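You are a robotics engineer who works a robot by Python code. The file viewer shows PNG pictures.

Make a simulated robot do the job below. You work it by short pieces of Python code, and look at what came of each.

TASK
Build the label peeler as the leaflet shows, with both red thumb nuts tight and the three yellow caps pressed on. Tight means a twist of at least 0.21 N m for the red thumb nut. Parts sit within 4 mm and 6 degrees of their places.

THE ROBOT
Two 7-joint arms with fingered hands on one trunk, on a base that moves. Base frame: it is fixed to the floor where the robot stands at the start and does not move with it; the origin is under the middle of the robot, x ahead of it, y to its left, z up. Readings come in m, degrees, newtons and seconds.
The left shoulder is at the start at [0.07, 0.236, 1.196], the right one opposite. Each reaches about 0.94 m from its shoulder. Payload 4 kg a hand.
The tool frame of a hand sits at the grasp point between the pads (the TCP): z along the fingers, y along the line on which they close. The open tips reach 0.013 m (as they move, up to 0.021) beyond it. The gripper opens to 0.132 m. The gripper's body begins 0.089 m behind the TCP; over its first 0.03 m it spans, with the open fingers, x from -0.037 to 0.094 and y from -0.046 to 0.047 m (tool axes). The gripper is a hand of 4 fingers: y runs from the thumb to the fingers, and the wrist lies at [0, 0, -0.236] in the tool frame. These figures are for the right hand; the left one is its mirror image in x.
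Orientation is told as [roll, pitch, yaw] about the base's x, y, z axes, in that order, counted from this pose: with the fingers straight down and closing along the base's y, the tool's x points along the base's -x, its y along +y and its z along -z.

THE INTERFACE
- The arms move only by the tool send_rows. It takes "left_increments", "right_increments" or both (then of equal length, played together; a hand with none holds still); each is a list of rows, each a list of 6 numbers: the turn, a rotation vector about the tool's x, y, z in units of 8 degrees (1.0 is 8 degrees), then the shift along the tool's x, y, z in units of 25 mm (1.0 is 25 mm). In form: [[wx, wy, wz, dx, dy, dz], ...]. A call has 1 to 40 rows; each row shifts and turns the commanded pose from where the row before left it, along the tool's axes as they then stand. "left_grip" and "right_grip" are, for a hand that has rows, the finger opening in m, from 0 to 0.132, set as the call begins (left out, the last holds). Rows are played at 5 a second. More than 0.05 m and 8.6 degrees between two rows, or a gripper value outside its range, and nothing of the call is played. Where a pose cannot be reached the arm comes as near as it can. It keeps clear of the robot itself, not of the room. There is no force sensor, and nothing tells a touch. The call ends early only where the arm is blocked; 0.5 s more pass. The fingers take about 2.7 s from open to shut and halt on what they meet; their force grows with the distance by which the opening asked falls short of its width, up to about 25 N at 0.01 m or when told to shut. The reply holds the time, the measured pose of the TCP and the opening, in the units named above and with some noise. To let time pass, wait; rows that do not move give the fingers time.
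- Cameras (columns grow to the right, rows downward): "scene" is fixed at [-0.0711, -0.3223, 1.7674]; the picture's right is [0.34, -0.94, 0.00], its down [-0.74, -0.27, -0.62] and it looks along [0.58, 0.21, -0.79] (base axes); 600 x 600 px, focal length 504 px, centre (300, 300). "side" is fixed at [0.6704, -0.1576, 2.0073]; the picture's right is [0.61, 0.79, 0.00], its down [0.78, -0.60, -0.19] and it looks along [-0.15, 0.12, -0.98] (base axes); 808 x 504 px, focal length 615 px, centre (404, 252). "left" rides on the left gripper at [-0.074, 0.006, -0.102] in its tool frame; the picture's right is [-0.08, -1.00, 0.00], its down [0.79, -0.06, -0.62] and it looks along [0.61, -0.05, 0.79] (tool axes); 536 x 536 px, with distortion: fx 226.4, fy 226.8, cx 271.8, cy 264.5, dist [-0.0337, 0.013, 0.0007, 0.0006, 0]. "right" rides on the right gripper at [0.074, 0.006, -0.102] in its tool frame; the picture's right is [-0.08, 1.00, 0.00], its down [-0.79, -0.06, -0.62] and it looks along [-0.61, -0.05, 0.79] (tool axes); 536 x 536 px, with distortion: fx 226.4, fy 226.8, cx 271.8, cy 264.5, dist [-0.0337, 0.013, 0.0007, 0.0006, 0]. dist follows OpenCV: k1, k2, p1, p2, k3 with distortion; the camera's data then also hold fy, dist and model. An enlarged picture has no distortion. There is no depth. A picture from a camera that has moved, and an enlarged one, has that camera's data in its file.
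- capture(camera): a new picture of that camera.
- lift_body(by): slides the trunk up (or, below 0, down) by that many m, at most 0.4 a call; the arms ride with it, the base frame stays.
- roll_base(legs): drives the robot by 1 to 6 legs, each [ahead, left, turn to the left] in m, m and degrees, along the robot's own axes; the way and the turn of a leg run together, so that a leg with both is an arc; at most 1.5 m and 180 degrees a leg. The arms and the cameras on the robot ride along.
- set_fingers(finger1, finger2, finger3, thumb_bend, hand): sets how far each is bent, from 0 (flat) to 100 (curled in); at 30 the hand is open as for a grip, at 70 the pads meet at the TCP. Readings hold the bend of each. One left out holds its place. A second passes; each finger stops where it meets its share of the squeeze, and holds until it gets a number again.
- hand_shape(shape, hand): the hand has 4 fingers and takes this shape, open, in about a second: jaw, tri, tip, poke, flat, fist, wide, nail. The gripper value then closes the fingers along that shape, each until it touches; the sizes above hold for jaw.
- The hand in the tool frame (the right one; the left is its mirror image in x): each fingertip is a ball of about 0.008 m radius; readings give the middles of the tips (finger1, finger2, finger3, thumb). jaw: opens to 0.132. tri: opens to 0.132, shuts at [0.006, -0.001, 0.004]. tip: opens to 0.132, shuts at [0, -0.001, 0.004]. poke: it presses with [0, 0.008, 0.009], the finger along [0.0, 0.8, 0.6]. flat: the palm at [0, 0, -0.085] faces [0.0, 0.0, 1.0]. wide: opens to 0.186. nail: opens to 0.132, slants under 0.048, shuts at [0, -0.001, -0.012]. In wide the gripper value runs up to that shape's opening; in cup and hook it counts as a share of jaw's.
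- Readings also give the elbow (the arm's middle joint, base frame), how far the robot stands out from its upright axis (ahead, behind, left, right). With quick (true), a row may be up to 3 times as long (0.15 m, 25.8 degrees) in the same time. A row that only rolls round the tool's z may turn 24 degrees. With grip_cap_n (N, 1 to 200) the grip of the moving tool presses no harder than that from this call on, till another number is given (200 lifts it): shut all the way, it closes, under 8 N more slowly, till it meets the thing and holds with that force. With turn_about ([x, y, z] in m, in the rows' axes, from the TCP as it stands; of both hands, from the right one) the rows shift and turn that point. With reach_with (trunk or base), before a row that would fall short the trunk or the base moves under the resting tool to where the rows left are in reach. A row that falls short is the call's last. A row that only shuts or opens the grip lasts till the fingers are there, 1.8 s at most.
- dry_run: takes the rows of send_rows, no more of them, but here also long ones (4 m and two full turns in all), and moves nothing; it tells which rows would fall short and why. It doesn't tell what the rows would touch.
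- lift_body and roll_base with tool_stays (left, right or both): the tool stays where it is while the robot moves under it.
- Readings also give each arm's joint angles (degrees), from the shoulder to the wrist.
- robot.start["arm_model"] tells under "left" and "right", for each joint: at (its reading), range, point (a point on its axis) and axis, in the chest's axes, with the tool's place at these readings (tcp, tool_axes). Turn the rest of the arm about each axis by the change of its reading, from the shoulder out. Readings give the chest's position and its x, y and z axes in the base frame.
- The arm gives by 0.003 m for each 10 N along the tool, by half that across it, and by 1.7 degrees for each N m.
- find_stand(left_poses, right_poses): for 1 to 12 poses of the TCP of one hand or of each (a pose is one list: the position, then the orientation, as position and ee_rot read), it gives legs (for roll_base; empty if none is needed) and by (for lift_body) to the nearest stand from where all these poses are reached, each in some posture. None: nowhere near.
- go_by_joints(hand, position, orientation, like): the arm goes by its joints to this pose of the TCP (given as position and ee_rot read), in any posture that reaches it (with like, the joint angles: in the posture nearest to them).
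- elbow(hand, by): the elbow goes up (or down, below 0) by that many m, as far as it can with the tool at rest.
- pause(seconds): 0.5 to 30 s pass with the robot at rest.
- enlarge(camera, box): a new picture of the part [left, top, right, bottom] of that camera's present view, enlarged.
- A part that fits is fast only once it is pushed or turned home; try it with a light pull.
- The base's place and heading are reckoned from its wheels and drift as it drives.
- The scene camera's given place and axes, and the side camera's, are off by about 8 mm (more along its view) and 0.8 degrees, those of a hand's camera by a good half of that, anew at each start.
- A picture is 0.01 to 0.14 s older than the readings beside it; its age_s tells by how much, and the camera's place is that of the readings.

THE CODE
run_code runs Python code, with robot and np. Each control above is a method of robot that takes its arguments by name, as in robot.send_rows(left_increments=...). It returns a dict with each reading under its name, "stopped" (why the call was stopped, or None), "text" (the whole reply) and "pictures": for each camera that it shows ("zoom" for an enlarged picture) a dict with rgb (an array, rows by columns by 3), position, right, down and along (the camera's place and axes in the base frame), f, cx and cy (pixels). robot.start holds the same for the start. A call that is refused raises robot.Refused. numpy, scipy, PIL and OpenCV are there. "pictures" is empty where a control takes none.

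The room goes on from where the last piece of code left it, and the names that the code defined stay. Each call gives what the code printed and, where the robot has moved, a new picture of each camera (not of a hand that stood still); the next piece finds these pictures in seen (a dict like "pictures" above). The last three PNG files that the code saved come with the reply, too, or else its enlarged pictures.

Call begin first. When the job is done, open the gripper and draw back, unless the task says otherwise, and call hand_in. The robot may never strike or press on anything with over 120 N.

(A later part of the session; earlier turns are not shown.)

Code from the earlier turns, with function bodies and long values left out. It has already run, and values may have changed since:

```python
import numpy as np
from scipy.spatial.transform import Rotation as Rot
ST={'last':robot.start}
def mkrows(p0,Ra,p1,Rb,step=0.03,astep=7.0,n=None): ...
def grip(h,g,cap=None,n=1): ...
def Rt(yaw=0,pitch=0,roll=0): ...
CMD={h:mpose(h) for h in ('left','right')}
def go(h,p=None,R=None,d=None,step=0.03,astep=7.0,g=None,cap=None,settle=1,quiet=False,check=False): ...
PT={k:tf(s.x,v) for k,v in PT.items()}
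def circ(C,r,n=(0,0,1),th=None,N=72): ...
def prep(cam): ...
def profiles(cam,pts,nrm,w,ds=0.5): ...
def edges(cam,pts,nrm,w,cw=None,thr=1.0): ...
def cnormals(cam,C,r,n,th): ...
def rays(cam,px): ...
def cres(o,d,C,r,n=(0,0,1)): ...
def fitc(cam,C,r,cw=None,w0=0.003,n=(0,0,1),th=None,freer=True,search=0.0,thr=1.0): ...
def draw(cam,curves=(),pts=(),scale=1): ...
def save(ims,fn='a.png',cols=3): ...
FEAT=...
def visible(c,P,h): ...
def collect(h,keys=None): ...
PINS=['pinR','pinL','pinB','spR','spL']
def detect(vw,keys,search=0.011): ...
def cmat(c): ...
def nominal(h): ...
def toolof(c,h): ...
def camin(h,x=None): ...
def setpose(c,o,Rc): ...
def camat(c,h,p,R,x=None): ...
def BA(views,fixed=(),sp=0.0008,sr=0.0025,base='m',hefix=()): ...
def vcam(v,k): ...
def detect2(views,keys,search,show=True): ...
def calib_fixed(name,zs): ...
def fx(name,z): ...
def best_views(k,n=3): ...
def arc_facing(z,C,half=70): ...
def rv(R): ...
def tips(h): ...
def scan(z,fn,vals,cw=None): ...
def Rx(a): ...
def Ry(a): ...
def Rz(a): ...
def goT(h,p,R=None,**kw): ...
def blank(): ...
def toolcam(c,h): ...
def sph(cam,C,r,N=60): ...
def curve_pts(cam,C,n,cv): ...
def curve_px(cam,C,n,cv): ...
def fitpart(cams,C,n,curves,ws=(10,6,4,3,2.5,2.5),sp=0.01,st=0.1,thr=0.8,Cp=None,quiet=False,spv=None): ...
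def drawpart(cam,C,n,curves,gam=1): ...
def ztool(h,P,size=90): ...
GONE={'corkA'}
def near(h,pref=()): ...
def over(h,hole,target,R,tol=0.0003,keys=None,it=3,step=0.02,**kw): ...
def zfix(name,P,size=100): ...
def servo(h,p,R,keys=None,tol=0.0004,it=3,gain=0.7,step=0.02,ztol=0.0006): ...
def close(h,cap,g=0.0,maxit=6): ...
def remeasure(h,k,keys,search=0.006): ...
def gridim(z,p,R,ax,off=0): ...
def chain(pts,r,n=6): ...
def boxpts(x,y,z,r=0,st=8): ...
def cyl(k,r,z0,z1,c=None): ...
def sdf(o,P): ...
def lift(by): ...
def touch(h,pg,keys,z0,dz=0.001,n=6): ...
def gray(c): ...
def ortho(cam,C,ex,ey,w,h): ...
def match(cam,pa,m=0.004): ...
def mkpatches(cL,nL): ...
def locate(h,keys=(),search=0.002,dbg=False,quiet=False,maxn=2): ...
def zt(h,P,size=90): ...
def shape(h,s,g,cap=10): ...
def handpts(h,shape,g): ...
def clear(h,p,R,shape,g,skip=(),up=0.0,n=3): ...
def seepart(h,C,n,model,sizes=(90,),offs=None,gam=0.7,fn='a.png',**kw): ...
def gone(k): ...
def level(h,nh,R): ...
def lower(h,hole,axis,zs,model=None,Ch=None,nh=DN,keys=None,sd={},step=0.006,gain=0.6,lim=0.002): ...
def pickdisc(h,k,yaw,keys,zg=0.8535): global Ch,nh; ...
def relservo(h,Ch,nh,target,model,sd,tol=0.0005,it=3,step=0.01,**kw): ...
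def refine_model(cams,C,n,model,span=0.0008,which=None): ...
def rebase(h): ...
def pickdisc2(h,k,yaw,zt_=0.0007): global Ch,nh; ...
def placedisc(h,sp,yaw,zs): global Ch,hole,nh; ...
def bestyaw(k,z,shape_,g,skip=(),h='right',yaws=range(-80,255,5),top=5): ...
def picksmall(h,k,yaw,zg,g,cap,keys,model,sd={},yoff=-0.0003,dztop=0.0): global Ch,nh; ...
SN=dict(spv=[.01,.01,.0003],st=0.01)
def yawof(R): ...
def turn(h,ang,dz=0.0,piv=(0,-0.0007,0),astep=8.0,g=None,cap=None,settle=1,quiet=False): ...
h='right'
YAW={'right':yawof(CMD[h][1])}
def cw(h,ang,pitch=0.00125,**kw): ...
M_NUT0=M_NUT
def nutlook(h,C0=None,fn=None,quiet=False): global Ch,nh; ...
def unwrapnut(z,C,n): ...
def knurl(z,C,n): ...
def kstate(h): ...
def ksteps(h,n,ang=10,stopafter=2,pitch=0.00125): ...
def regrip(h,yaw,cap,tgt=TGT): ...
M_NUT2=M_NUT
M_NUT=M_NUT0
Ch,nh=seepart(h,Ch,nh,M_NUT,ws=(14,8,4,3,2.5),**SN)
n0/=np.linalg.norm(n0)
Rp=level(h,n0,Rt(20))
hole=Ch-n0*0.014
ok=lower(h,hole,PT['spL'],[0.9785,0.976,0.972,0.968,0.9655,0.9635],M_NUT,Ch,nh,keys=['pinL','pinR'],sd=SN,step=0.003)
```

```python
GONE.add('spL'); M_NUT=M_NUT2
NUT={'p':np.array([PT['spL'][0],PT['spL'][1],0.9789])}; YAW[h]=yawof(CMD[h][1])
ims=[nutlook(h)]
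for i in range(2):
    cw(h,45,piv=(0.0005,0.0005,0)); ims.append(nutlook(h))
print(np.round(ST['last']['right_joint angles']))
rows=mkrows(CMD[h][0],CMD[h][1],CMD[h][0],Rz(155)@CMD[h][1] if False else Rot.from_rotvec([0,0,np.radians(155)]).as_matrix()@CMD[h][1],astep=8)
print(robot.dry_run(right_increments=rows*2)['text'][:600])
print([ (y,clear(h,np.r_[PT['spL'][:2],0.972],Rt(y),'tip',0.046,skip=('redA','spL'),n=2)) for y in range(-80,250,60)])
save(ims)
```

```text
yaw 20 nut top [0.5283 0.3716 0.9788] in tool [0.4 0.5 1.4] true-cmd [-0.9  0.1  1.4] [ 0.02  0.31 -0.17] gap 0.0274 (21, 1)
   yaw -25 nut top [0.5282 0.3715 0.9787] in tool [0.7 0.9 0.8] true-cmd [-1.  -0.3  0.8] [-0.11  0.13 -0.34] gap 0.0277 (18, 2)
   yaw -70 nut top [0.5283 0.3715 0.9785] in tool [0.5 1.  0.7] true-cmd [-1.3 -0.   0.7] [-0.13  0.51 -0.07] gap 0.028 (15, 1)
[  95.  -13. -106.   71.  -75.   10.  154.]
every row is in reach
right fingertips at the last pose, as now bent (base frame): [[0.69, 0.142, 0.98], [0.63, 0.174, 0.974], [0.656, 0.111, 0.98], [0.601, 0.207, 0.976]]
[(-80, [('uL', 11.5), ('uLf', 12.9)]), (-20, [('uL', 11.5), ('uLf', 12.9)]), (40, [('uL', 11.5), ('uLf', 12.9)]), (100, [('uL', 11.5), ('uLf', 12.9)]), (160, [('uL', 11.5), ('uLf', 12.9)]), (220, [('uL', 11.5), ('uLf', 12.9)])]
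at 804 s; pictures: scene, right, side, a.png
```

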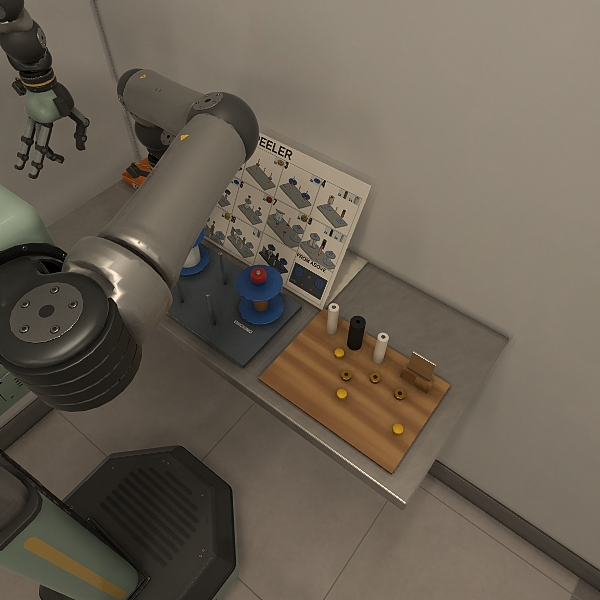

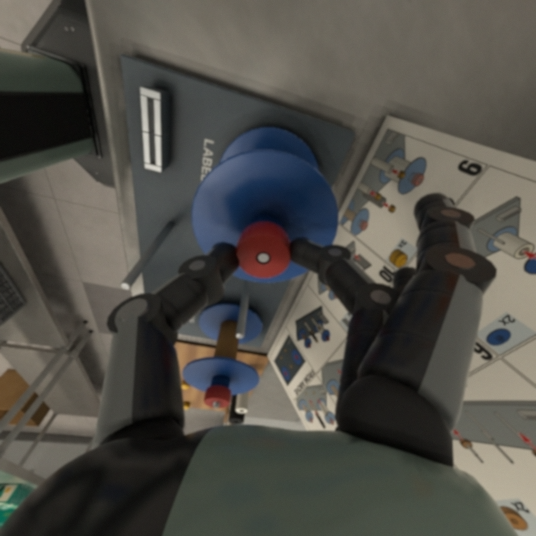

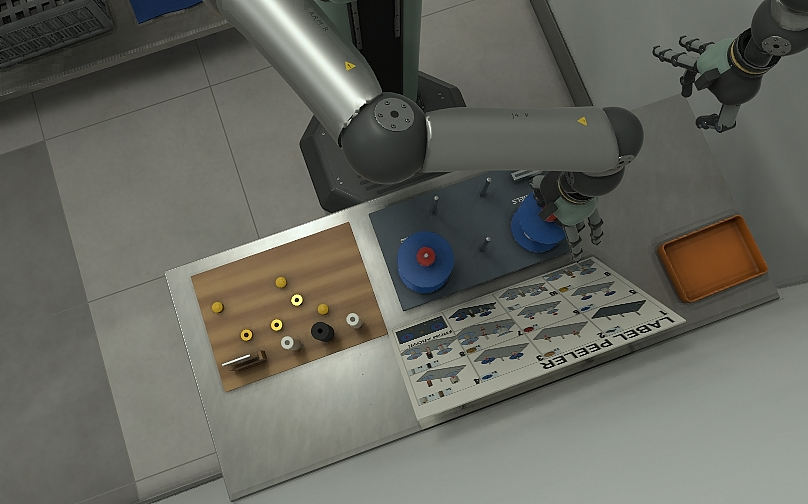

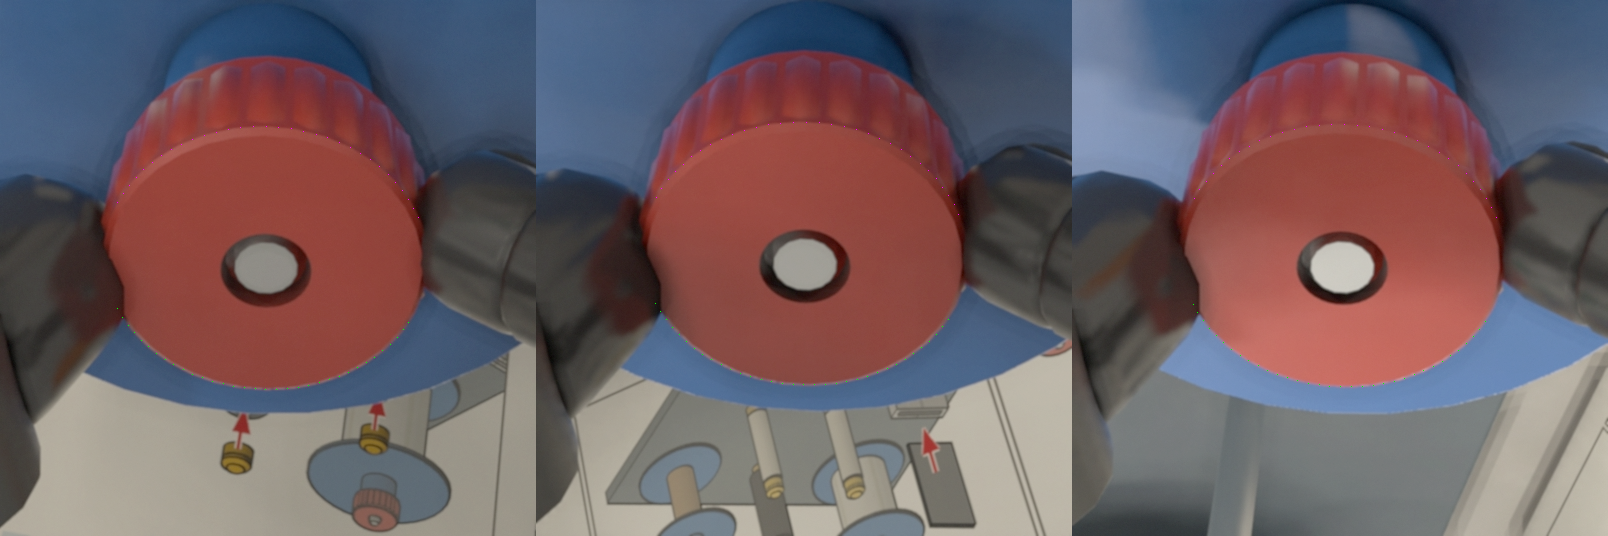

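```python
ims=[]
for s in range(2):
    regrip(h,235,5); ims.append(nutlook(h)); print(np.round(ST['last']['right_joint angles']))
    for i in range(2):
        cw(h,152); ims.append(nutlook(h))
save(ims)
```

```text
yaw 235 nut top [0.5281 0.3715 0.9783] in tool [-0.2  0.4 -1.8] true-cmd [-1.9  0.4  0.2] [-0.12  0.25 -0.13] gap 0.0466 (9, 2)
   yaw 235 nut top [0.5282 0.3714 0.9783] in tool [ 0.4 -0.6 -1.9] true-cmd [-1.7 -0.2  0.3] [-0.05  0.33 -0.33] gap 0.0466 (9, 2)
  closed after 3 gap 0.0269 [[0.0231, 0.0896, -0.0016], [-0.0001, 0.0207, 0.0052], [-0.0227, 0.0885, -0.0012], [0.0007, -0.0226, 0.0029]]
   yaw 235 nut top [0.5281 0.3715 0.9784] in tool [ 0.4 -0.4 -2.1] true-cmd [-2.  -0.   0.1] [-0.12  0.25 -0.27] gap 0.0269 (7, 3)
[ 106.  -16. -122.   76.  -57.   24. -140.]
   yaw 83 nut top [0.5283 0.3717 0.978 ] in tool [-0.1 -0.3 -2. ] true-cmd [-1.   0.1  0.3] [-0.11  0.4  -0.32] gap 0.0268 (10, 1)
   yaw -69 nut top [0.5283 0.3716 0.9774] in tool [-0.2 -0.3 -1.2] true-cmd [-1.7  0.2  1. ] [-0.05  0.23 -0.3 ] gap 0.0266 (14, 1)
   yaw 235 nut top [0.528  0.3715 0.9772] in tool [-0.5 -1.7 -1.6] true-cmd [-1.8 -0.4  1.4] [-0.22  0.17 -0.18] gap 0.0454 (9, 2)
   yaw 235 nut top [0.5281 0.3714 0.9774] in tool [-0.6 -0.2 -1.3] true-cmd [-2.2  0.5  2.1] [-0.15  0.23 -0.31] gap 0.0454 (9, 2)
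  closed after 4 gap 0.0241 [[0.0231, 0.0818, 0.0021], [0.0002, 0.0197, 0.006], [-0.0227, 0.0844, -0.0001], [0.0009, -0.0225, 0.0038]]
   yaw 235 nut top [0.5281 0.3715 0.9774] in tool [-0.6 -0.4 -1.6] true-cmd [-2.1  0.3  1.9] [-0.15  0.23 -0.31] gap 0.0241 (6, 2)
[ 105.  -16. -121.   76.  -59.   22. -141.]
   yaw 83 nut top [0.5282 0.3717 0.9769] in tool [-0.2 -0.2 -1.7] true-cmd [-1.6 -0.3  1.8] [-0.17  0.5  -0.51] gap 0.0242 (10, 1)
   yaw -69 nut top [0.5283 0.3715 0.9762] in tool [-0.3 -0.4 -1.4] true-cmd [-2.4 -0.   1.9] [-0.1   0.23 -0.1 ] gap 0.0238 (15, 0)
at 852 s; pictures: scene, right, side, a.png
```

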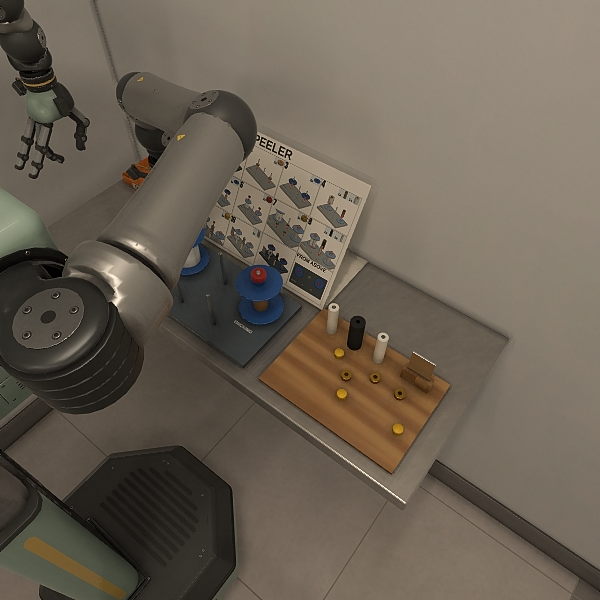

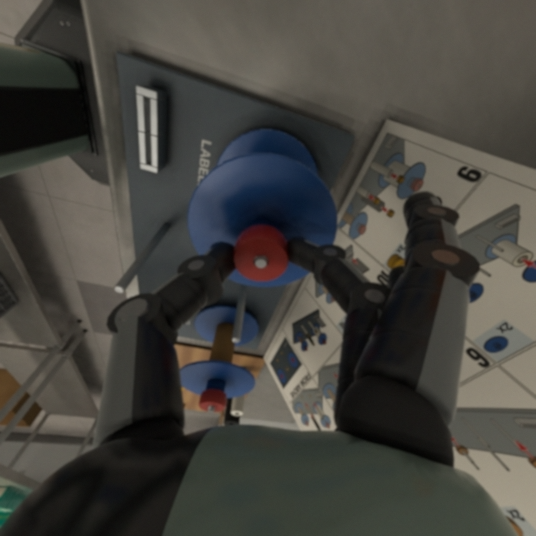

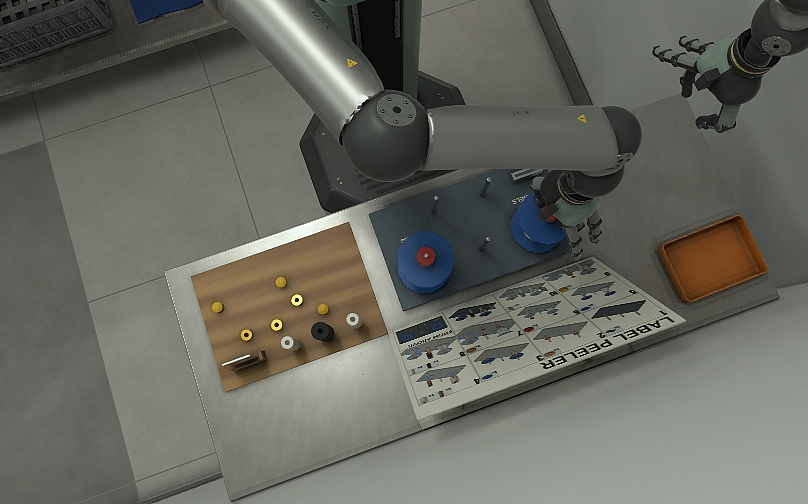

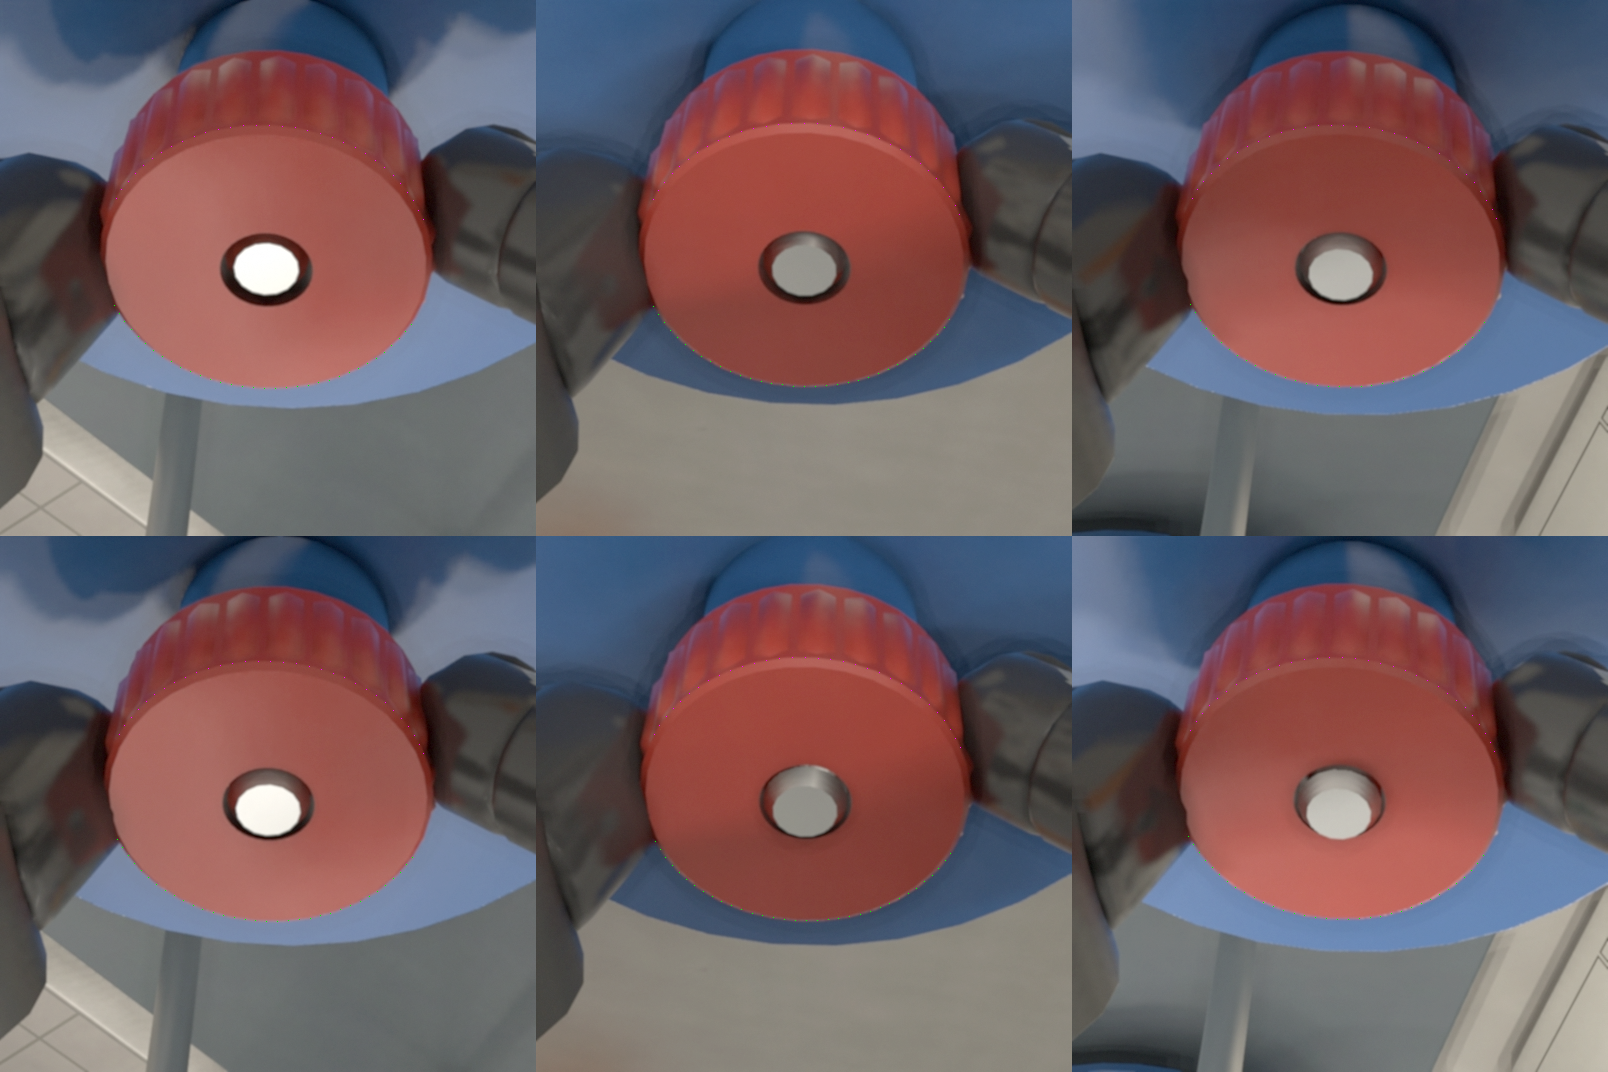

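```python
ims=[]
for s in range(2):
    regrip(h,235,5); ims.append(nutlook(h))
    for i in range(2):
        cw(h,152); ims.append(nutlook(h))
save(ims)
```

```text
yaw 235 nut top [0.528  0.3715 0.9763] in tool [ 0.2 -1.5 -1.6] true-cmd [-2.4 -0.6  2.5] [0.06 0.33 0.07] gap 0.0468 (7, 3)
   yaw 235 nut top [0.5281 0.3715 0.9763] in tool [-1.  -0.1 -1.3] true-cmd [-2.4  0.8  3. ] [ 0.04  0.33 -0.  ] gap 0.0468 (7, 3)
  closed after 4 gap 0.0264 [[0.023, 0.0818, 0.0011], [-0.0006, 0.0201, 0.0049], [-0.0231, 0.0832, 0.0021], [0.0009, -0.0233, 0.0025]]
   yaw 235 nut top [0.528  0.3715 0.9763] in tool [-0.9 -0.3 -1.7] true-cmd [-2.4  0.6  2.7] [ 0.03  0.33 -0.01] gap 0.0264 (6, 2)
   yaw 83 nut top [0.5281 0.3717 0.9758] in tool [-0.3  0.4 -1.6] true-cmd [-1.4 -0.6  2.7] [-0.04  0.05 -0.48] gap 0.0266 (10, 1)
   yaw -69 nut top [0.5281 0.3715 0.9753] in tool [-0.4 -0.3 -1. ] true-cmd [-3.  -0.1  3.5] [ 0.06  0.21 -0.03] gap 0.0263 (16, 1)
   yaw 235 nut top [0.5275 0.3708 0.9744] in tool [-1.7 -1.3 -1.3] true-cmd [-2.1  0.6  3.7] [-0.44  0.41  0.18] gap 0.046 (9, 1)
   yaw 235 nut top [0.5282 0.3715 0.9751] in tool [ 0.7 -0.8 -1.7] true-cmd [-2.3  0.3  4.4] [-0.31  0.38 -0.02] gap 0.046 (10, 1)
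  closed after 3 gap 0.0256 [[0.0228, 0.0821, 0.0007], [0.0001, 0.0203, 0.0045], [-0.0224, 0.082, 0.0028], [0.0, -0.024, 0.0027]]
   yaw 235 nut top [0.5282 0.3715 0.9751] in tool [ 0.6 -0.9 -2.1] true-cmd [-2.3  0.3  4.1] [-0.34  0.35 -0.02] gap 0.0256 (6, 1)
   yaw 83 nut top [0.5284 0.3716 0.9749] in tool [-0.4 -0.1 -2.4] true-cmd [-1.3  0.6  4.2] [-0.32  0.3  -0.02] gap 0.0267 (10, 0)
   yaw -69 nut top [0.5283 0.3715 0.9744] in tool [ 0.4 -0.1 -2.3] true-cmd [-2.3  0.4  4.3] [ 0.07  0.13 -0.07] gap 0.0268 (13, 0)
at 900 s; pictures: scene, right, side, a.png
```

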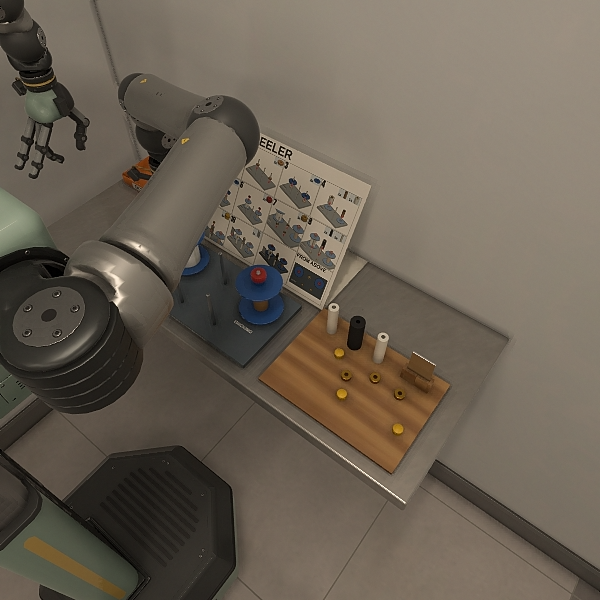

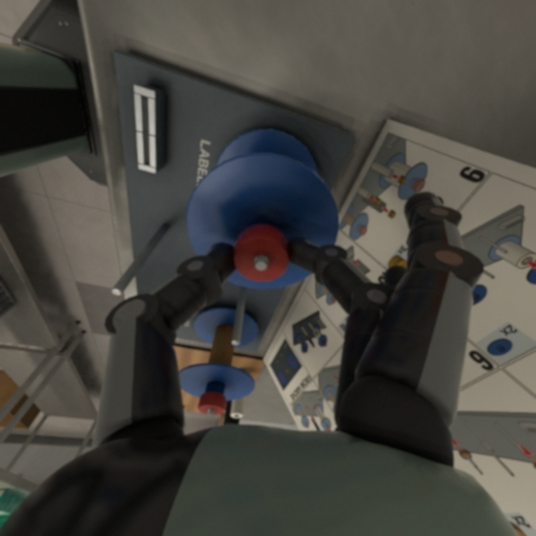

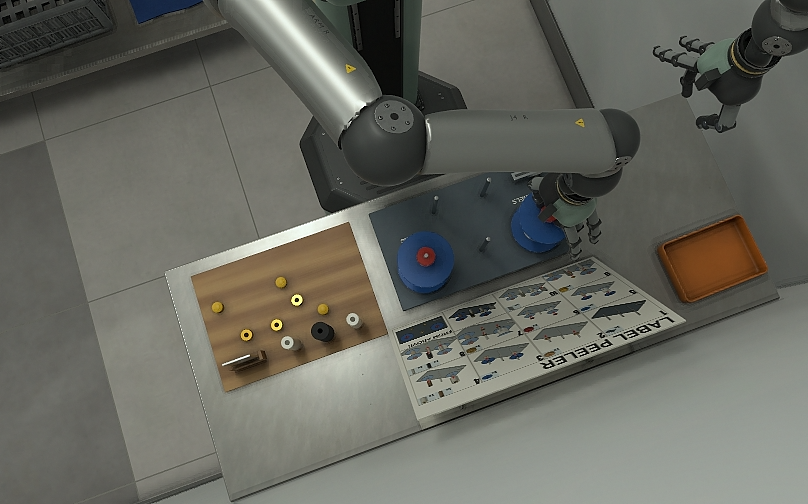

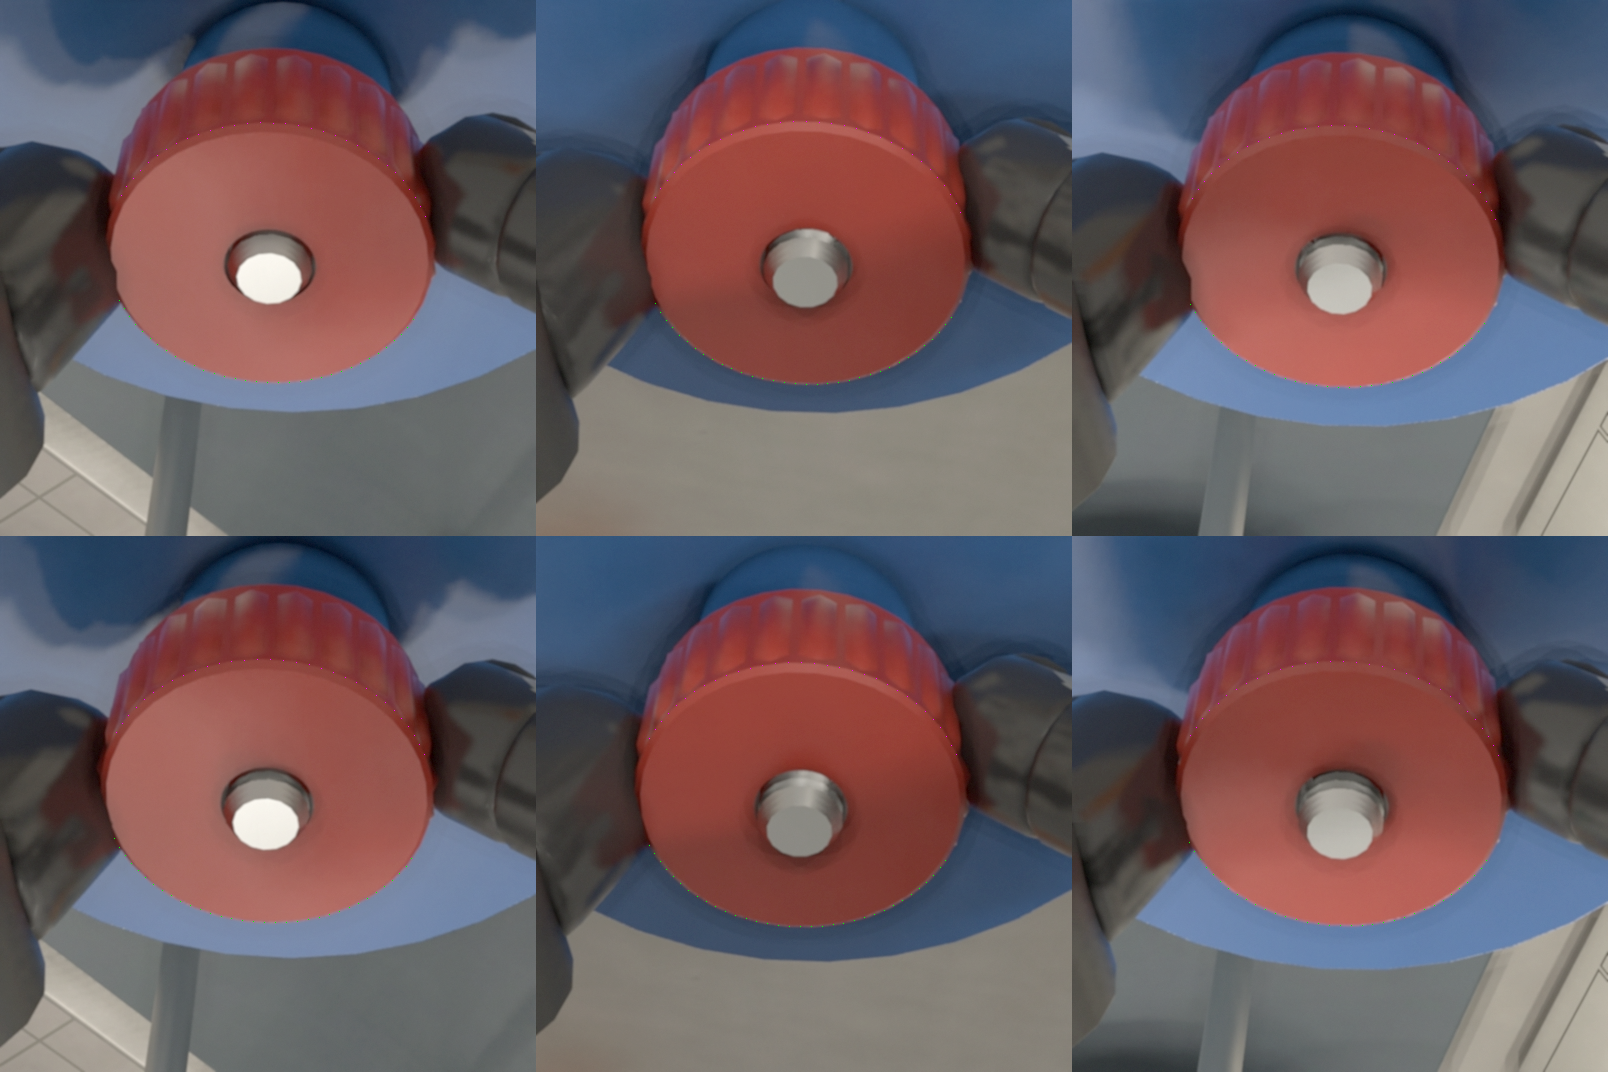

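```python
regrip(h,230,12)
ksteps(h,29,pitch=0.0011)
```

```text
yaw 230 nut top [0.528  0.3715 0.9743] in tool [-0.8 -0.7 -1.3] true-cmd [-2.1  0.8  5.2] [-0.04  0.43  0.23] gap 0.0473 (9, 1)
   yaw 230 nut top [0.5279 0.3715 0.9743] in tool [ 0.6 -0.9 -2.1] true-cmd [-2.7 -0.1  4.7] [-0.07  0.36  0.16] gap 0.0473 (9, 2)
  closed after 4 gap 0.0268 [[0.0226, 0.0776, 0.0026], [0.0, 0.0207, 0.0041], [-0.0233, 0.0781, 0.0033], [-0.0002, -0.0235, 0.0026]]
start ph 5.4 yawerr 0.19 0.35
yaw 220 slip -0.3 adv 10.4 tot 10.4 amp 5.6 yawerr 0.06 0.05 top 0.9741 Ch [ 0.4 -0.4 -2.1] tips [[0.0, 20.7, 4.1], [-0.2, -23.5, 2.6]]
yaw 210 slip 0.0 adv 10.1 tot 20.5 amp 4.7 yawerr -0.03 -0.05 top 0.9740 Ch [ 0.2 -0.4 -2.3] tips [[0.0, 20.7, 4.1], [-0.2, -23.5, 2.6]]
yaw 200 slip -0.6 adv 10.4 tot 30.9 amp 5.0 yawerr 0.15 0.15 top 0.9741 Ch [ 0.2 -0.3 -2.3] tips [[0.0, 20.7, 4.1], [-0.2, -23.5, 2.6]]
yaw 190 slip -0.3 adv 10.5 tot 41.4 amp 4.7 yawerr -0.04 -0.05 top 0.9741 Ch [ 0.1 -0.2 -2.2] tips [[0.0, 20.7, 4.1], [-0.2, -23.5, 2.6]]
yaw 180 slip 0.5 adv 9.0 tot 50.4 amp 4.8 yawerr 0.49 0.35 top 0.9740 Ch [ 0.3 -0.3 -2.3] tips [[0.0, 20.7, 4.1], [-0.2, -23.5, 2.6]]
yaw 170 slip 0.1 adv 10.2 tot 60.5 amp 5.1 yawerr 0.22 0.15 top 0.9741 Ch [ 0.3 -0.3 -2.2] tips [[0.0, 20.7, 4.1], [-0.2, -23.5, 2.6]]
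yaw 160 slip 0.4 adv 9.7 tot 70.2 amp 5.2 yawerr 0.15 0.15 top 0.9742 Ch [ 0.2 -0.2 -2.2] tips [[0.0, 20.7, 4.1], [-0.2, -23.5, 2.6]]
yaw 150 slip 0.0 adv 10.1 tot 80.3 amp 5.4 yawerr 0.05 0.05 top 0.9742 Ch [ 0.4 -0.1 -2.4] tips [[0.0, 20.7, 4.1], [0.0, -21.7, 2.7]]
yaw 140 slip -0.0 adv 9.8 tot 90.1 amp 6.1 yawerr 0.23 0.35 top 0.9741 Ch [ 0.1 -0.1 -2.3] tips [[0.0, 20.7, 4.1], [0.0, -21.7, 2.7]]
yaw 130 slip 0.1 adv 9.9 tot 100.0 amp 6.6 yawerr 0.23 0.35 top 0.9740 Ch [ 0.2 -0.2 -2.3] tips [[0.0, 20.7, 4.1], [0.8, -23.3, 2.7]]
yaw 120 slip 0.2 adv 9.6 tot 109.6 amp 5.7 yawerr 0.44 0.35 top 0.9738 Ch [-0.  -0.1 -2. ] tips [[0.0, 20.7, 4.1], [-0.4, -21.8, 3.0]]
yaw 110 slip 0.2 adv 10.1 tot 119.7 amp 6.2 yawerr 0.10 0.15 top 0.9740 Ch [ 0.  -0.2 -2.3] tips [[0.0, 20.7, 4.1], [0.3, -22.8, 2.9]]
yaw 100 slip 0.1 adv 9.8 tot 129.5 amp 7.3 yawerr 0.17 0.15 top 0.9739 Ch [ 0.   0.1 -2.2] tips [[0.0, 20.7, 4.1], [0.3, -21.7, 3.1]]
yaw 90 slip 0.4 adv 9.2 tot 138.8 amp 7.4 yawerr 0.51 0.45 top 0.9739 Ch [-0.  -0.  -2.3] tips [[0.0, 20.7, 4.1], [0.3, -21.7, 3.1]]
yaw 80 slip 0.6 adv 9.7 tot 148.5 amp 7.2 yawerr 0.16 0.15 top 0.9738 Ch [ 0.  -0.  -2.2] tips [[0.0, 20.7, 4.1], [0.3, -21.7, 3.1]]
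yaw 70 slip 0.6 adv 9.0 tot 157.5 amp 7.7 yawerr 0.57 0.45 top 0.9740 Ch [-0.1 -0.2 -1.8] tips [[0.0, 20.7, 4.1], [0.0, -23.2, 3.0]]
yaw 60 slip 1.3 adv 8.9 tot 166.4 amp 7.4 yawerr 0.42 0.25 top 0.9737 Ch [ 0.1  0.1 -1.7] tips [[0.0, 20.7, 4.1], [0.1, -22.7, 3.4]]
yaw 50 slip 0.6 adv 9.4 tot 175.8 amp 8.2 yawerr 0.34 0.35 top 0.9738 Ch [ 0.2  0.  -2. ] tips [[0.0, 20.7, 4.1], [0.1, -22.7, 3.4]]
yaw 40 slip 1.2 adv 8.7 tot 184.5 amp 8.0 yawerr 0.45 0.55 top 0.9737 Ch [ 0.2  0.  -2.1] tips [[0.0, 20.7, 4.1], [0.1, -22.8, 2.6]]
yaw 30 slip 0.6 adv 9.3 tot 193.8 amp 8.5 yawerr 0.48 0.65 top 0.9738 Ch [ 0.1 -0.1 -2. ] tips [[0.0, 20.7, 4.1], [-0.3, -22.3, 4.2]]
yaw 20 slip 1.0 adv 9.0 tot 202.8 amp 7.1 yawerr 0.48 0.35 top 0.9736 Ch [ 0.1 -0.  -1.9] tips [[0.0, 20.7, 4.1], [-0.3, -22.3, 4.2]]
yaw 10 slip 3.8 adv 6.2 tot 209.0 amp 7.3 yawerr 0.42 0.35 top 0.9740 Ch [ 0.3  0.1 -2.1] tips [[0.0, 20.7, 4.1], [-0.3, -22.3, 4.2]]
yaw 0 slip 9.5 adv 0.4 tot 209.4 amp 7.0 yawerr 0.55 0.45 top 0.9738 Ch [-0.3 -0.  -2.3] tips [[0.0, 20.7, 4.1], [-0.1, -21.8, 3.9]]
yaw -10 slip 9.6 adv 0.4 tot 209.8 amp 7.0 yawerr 0.54 0.35 top 0.9739 Ch [-0.   0.  -2.2] tips [[0.0, 20.7, 4.1], [-0.1, -21.8, 3.9]]
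at 935 s; pictures: scene, right, side, a.png
```

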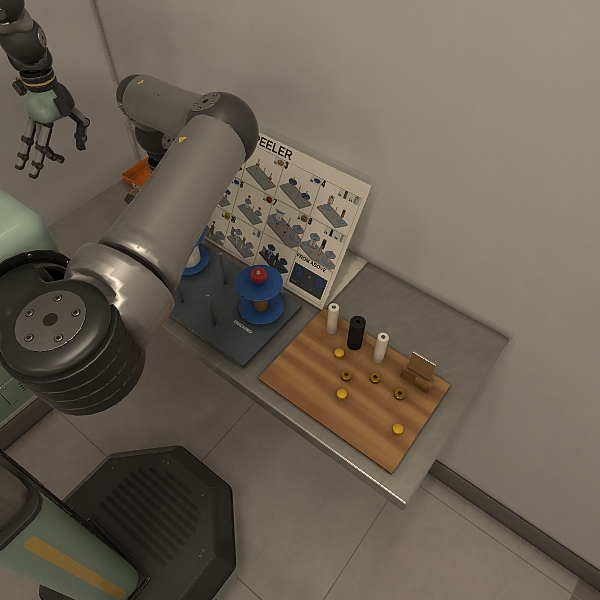

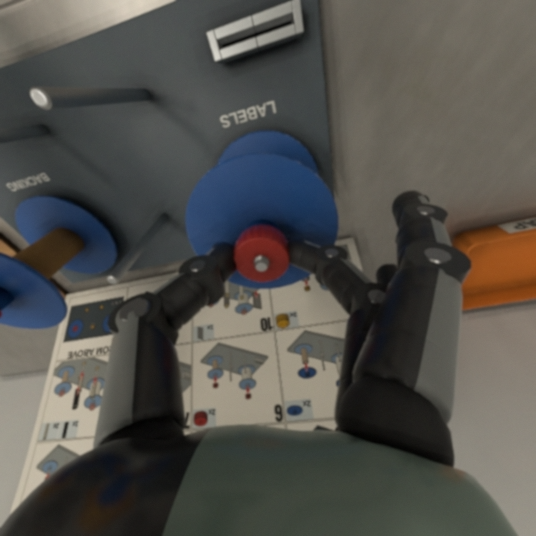

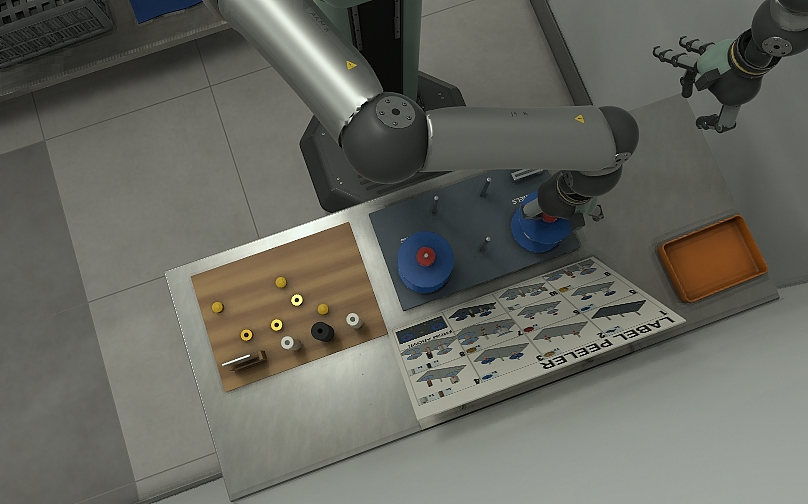

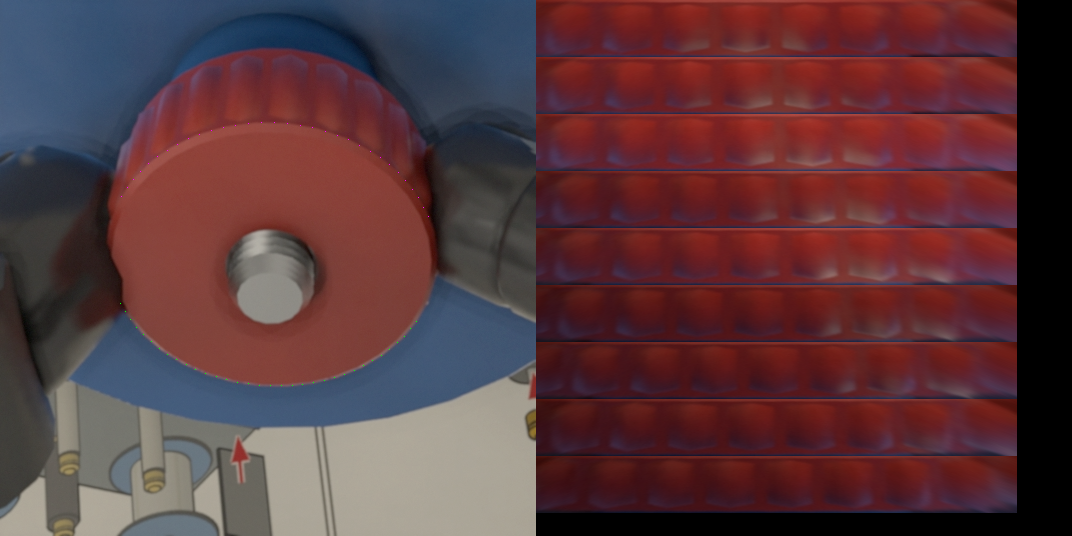

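```python
regrip(h,90,20)
ksteps(h,15,pitch=0.0005,stopafter=3)
```

```text
yaw 90 nut top [0.528  0.3717 0.974 ] in tool [ 1.2 -0.4 -0.9] true-cmd [-2.3  1.2  6.3] [-0.39  0.31  0.36] gap 0.047 (12, 0)
   yaw 90 nut top [0.5281 0.3717 0.9737] in tool [-0.2 -1.  -1.8] true-cmd [-2.7  0.4  5.7] [-0.34  0.25  0.17] gap 0.047 (9, 1)
  closed after 3 gap 0.0248 [[0.023, 0.0776, 0.0041], [-0.0001, 0.0194, 0.0047], [-0.0231, 0.0806, 0.0027], [0.0001, -0.0224, 0.0035]]
start ph -6.0 yawerr 0.06 -0.05
yaw 80 slip 4.9 adv 4.6 tot 4.6 amp 6.8 yawerr 0.55 0.65 top 0.9738 Ch [-0.3 -0.1 -2.3] tips [[-0.1, 19.4, 4.7], [0.1, -22.4, 3.5]]
yaw 70 slip 2.6 adv 7.4 tot 12.0 amp 7.1 yawerr 0.54 0.55 top 0.9738 Ch [-0.3  0.  -2.2] tips [[1.0, 19.8, 5.4], [0.1, -22.4, 3.5]]
yaw 60 slip 1.0 adv 8.9 tot 20.9 amp 6.9 yawerr 0.62 0.65 top 0.9737 Ch [-0.1  0.1 -2.3] tips [[1.0, 19.8, 5.4], [0.1, -22.4, 3.5]]
yaw 50 slip 2.0 adv 8.1 tot 29.0 amp 7.5 yawerr 0.49 0.45 top 0.9736 Ch [-0.1  0.1 -2.1] tips [[1.0, 19.8, 5.4], [0.1, -22.4, 3.5]]
yaw 40 slip 1.8 adv 8.1 tot 37.2 amp 8.0 yawerr 0.58 0.55 top 0.9736 Ch [-0.   0.2 -2.1] tips [[1.0, 19.8, 5.4], [0.1, -22.4, 3.5]]
yaw 30 slip 2.3 adv 7.5 tot 44.7 amp 8.1 yawerr 0.81 0.95 top 0.9736 Ch [ 0.5  0.1 -2.1] tips [[1.0, 19.8, 5.4], [0.1, -22.4, 3.5]]
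yaw 20 slip 1.3 adv 8.8 tot 53.4 amp 7.4 yawerr 0.74 0.75 top 0.9737 Ch [ 0.5  0.  -2.1] tips [[1.0, 19.8, 5.4], [0.1, -22.4, 3.5]]
yaw 10 slip 10.4 adv 0.0 tot 53.4 amp 7.2 yawerr 0.37 0.35 top 0.9736 Ch [ 3.6 -0.1 -2. ] tips [[0.6, 19.9, 5.4], [-0.4, -20.8, 3.6]]
yaw 0 slip 9.7 adv 0.2 tot 53.7 amp 6.7 yawerr 0.44 0.35 top 0.9736 Ch [ 4.2  0.1 -2.1] tips [[0.6, 19.9, 5.4], [-0.4, -20.8, 3.6]]
yaw -10 slip 9.4 adv 0.2 tot 53.8 amp 7.8 yawerr 0.90 0.95 top 0.9737 Ch [ 1.7 -0.4 -1.9] tips [[0.1, 19.4, 5.0], [-0.4, -20.8, 3.6]]
at 952 s; pictures: scene, side, a.png
```

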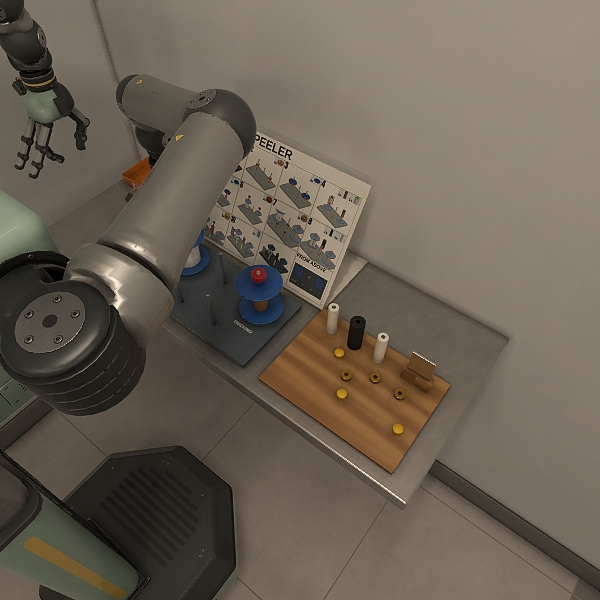

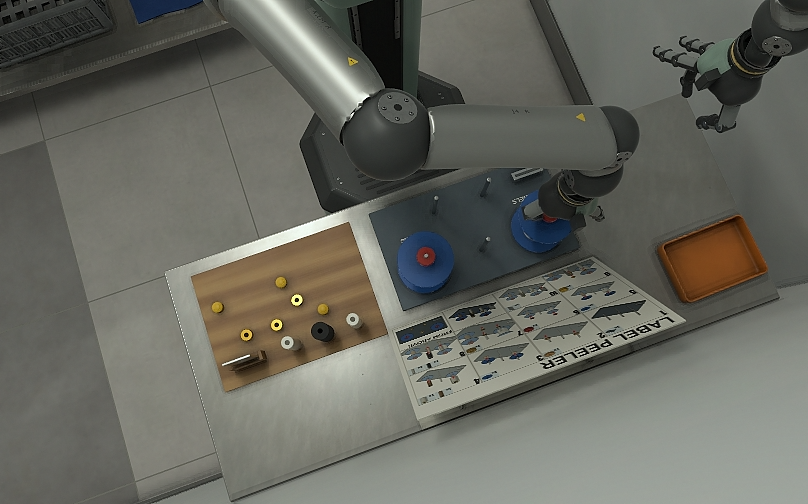

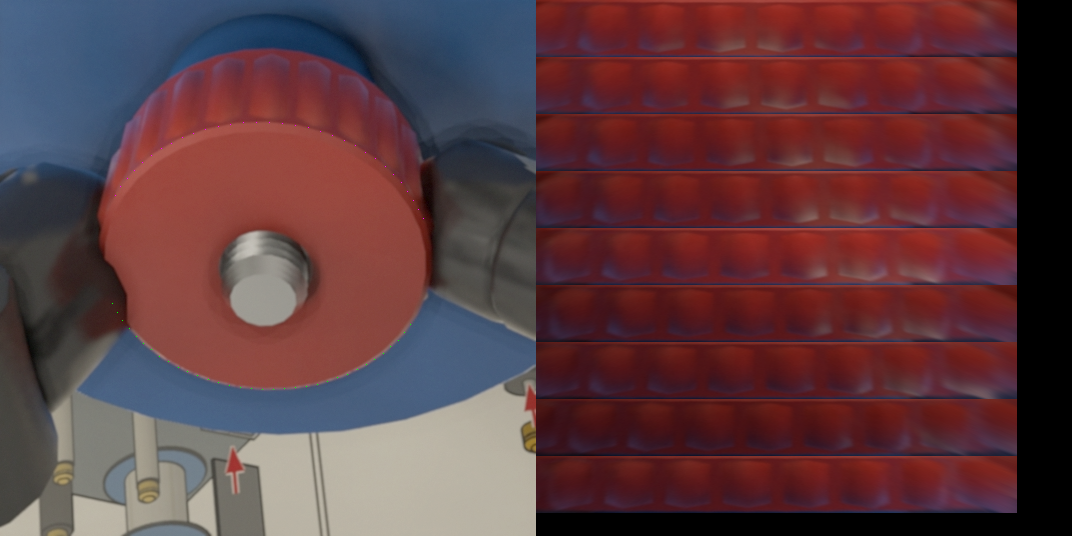

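```python
grip(h,0.047,cap=10); grip(h,0.047,n=2)
nutlook(h); NUTB=NUT['p'].copy()
locate(h,['pinL','pinR'],maxn=3); rebase(h)
cyl('redB',0.0158,0.9604,0.979,PT['spL'])
go(h,d=[0,0,0.04],step=0.01,settle=0,quiet=True)
go(h,[PT['spR'][0],PT['spR'][1],1.01],Rt(90),check=True,settle=2); YAW[h]=90
locate(h,near(h)); rebase(h)
NUT={'p':np.array([0.52475,0.14185,0.9735])}
servo(h,np.r_[NUT['p'][:2],0.985]-Rt(90)@np.array([0,-0.0005,0]),Rt(90))
TGT=np.array([0,-0.0004,-0.002])
regrip(h,92,20,tgt=TGT)
ksteps(h,12,pitch=0.0005,stopafter=3)
```

```text
yaw -10 nut top [0.5282 0.3715 0.9736] in tool [-0.1 -1.3 -1.3] true-cmd [-2.2  1.   6.2] [-0.32  0.22  0.1 ] gap 0.0462 (18, 2)
  loc 18 ['pinL'] true [0.5283 0.3727 0.9723] true-cmd [-2.26  1.    6.22] [-0.32  0.2   0.11] sd [0.08 0.09 0.09] res 1.8
right t959.1 cmd [0.5247 0.1418 1.01  ] err mm [-2.1 -0.  -1.8] deg [ 0.2 -0.  -0. ] gap 0.0462 q [116, 19, -128, 110, -55, 14, -3]
  loc 19 [] true [0.5238 0.1418 1.0086] true-cmd [-0.85  0.02 -1.37] [ 0.04  0.06 -0.  ] sd [0.16 0.12 0.19] res 1.1
  servo err mm [0.15 0.28 0.4 ] n (19, 0) tries 3 true-cmd [0.8 0.1 0.7] [ 0.06  0.08 -0.07]
   yaw 92 nut top [0.5249 0.142  0.9735] in tool [-0.   0.2 -2.3] true-cmd [1.4 0.2 0.2] [ 0.07  0.22 -0.07] gap 0.0462 (15, 0)
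  closed after 4 gap 0.0249 [[0.0224, 0.0886, -0.0015], [-0.0006, 0.0216, 0.0047], [-0.0224, 0.0843, 0.0005], [0.0004, -0.0223, 0.0045]]
start ph -1.0 yawerr -0.06 -0.05
yaw 82 slip 9.2 adv 0.5 tot 0.5 amp 10.1 yawerr 0.24 0.25 top 0.9735 Ch [-0.3  0.3 -2.8] tips [[0.3, 19.8, 4.4], [0.4, -22.3, 4.5]]
yaw 72 slip 9.3 adv 0.4 tot 0.8 amp 8.9 yawerr 0.56 0.55 top 0.9735 Ch [-0.5  0.2 -2.8] tips [[0.3, 19.8, 4.4], [0.4, -22.3, 4.5]]
yaw 62 slip 6.6 adv 3.2 tot 4.0 amp 9.0 yawerr 0.75 0.75 top 0.9735 Ch [ 0.3  0.1 -2.4] tips [[0.3, 19.8, 4.4], [0.4, -22.3, 4.5]]
yaw 52 slip 6.7 adv 3.5 tot 7.5 amp 9.3 yawerr 0.57 0.55 top 0.9737 Ch [ 2.6  0.1 -2.4] tips [[0.3, 19.8, 4.4], [0.4, -22.3, 4.5]]
yaw 42 slip 9.8 adv -0.1 tot 7.5 amp 8.4 yawerr 0.79 0.75 top 0.9736 Ch [ 4.2  0.  -2.2] tips [[-0.5, 18.6, 4.7], [0.4, -22.3, 4.5]]
yaw 32 slip 10.0 adv 0.5 tot 7.9 amp 9.8 yawerr 0.35 0.25 top 0.9734 Ch [ 2.  -0.1 -2.2] tips [[-0.6, 20.4, 4.9], [0.4, -22.3, 4.5]]
yaw 22 slip 9.2 adv 0.8 tot 8.7 amp 9.3 yawerr 0.35 0.35 top 0.9735 Ch [ 4.  -0.2 -2.5] tips [[-0.6, 19.0, 4.6], [0.4, -22.3, 4.5]]
at 973 s; pictures: scene, right, side, a.png
```

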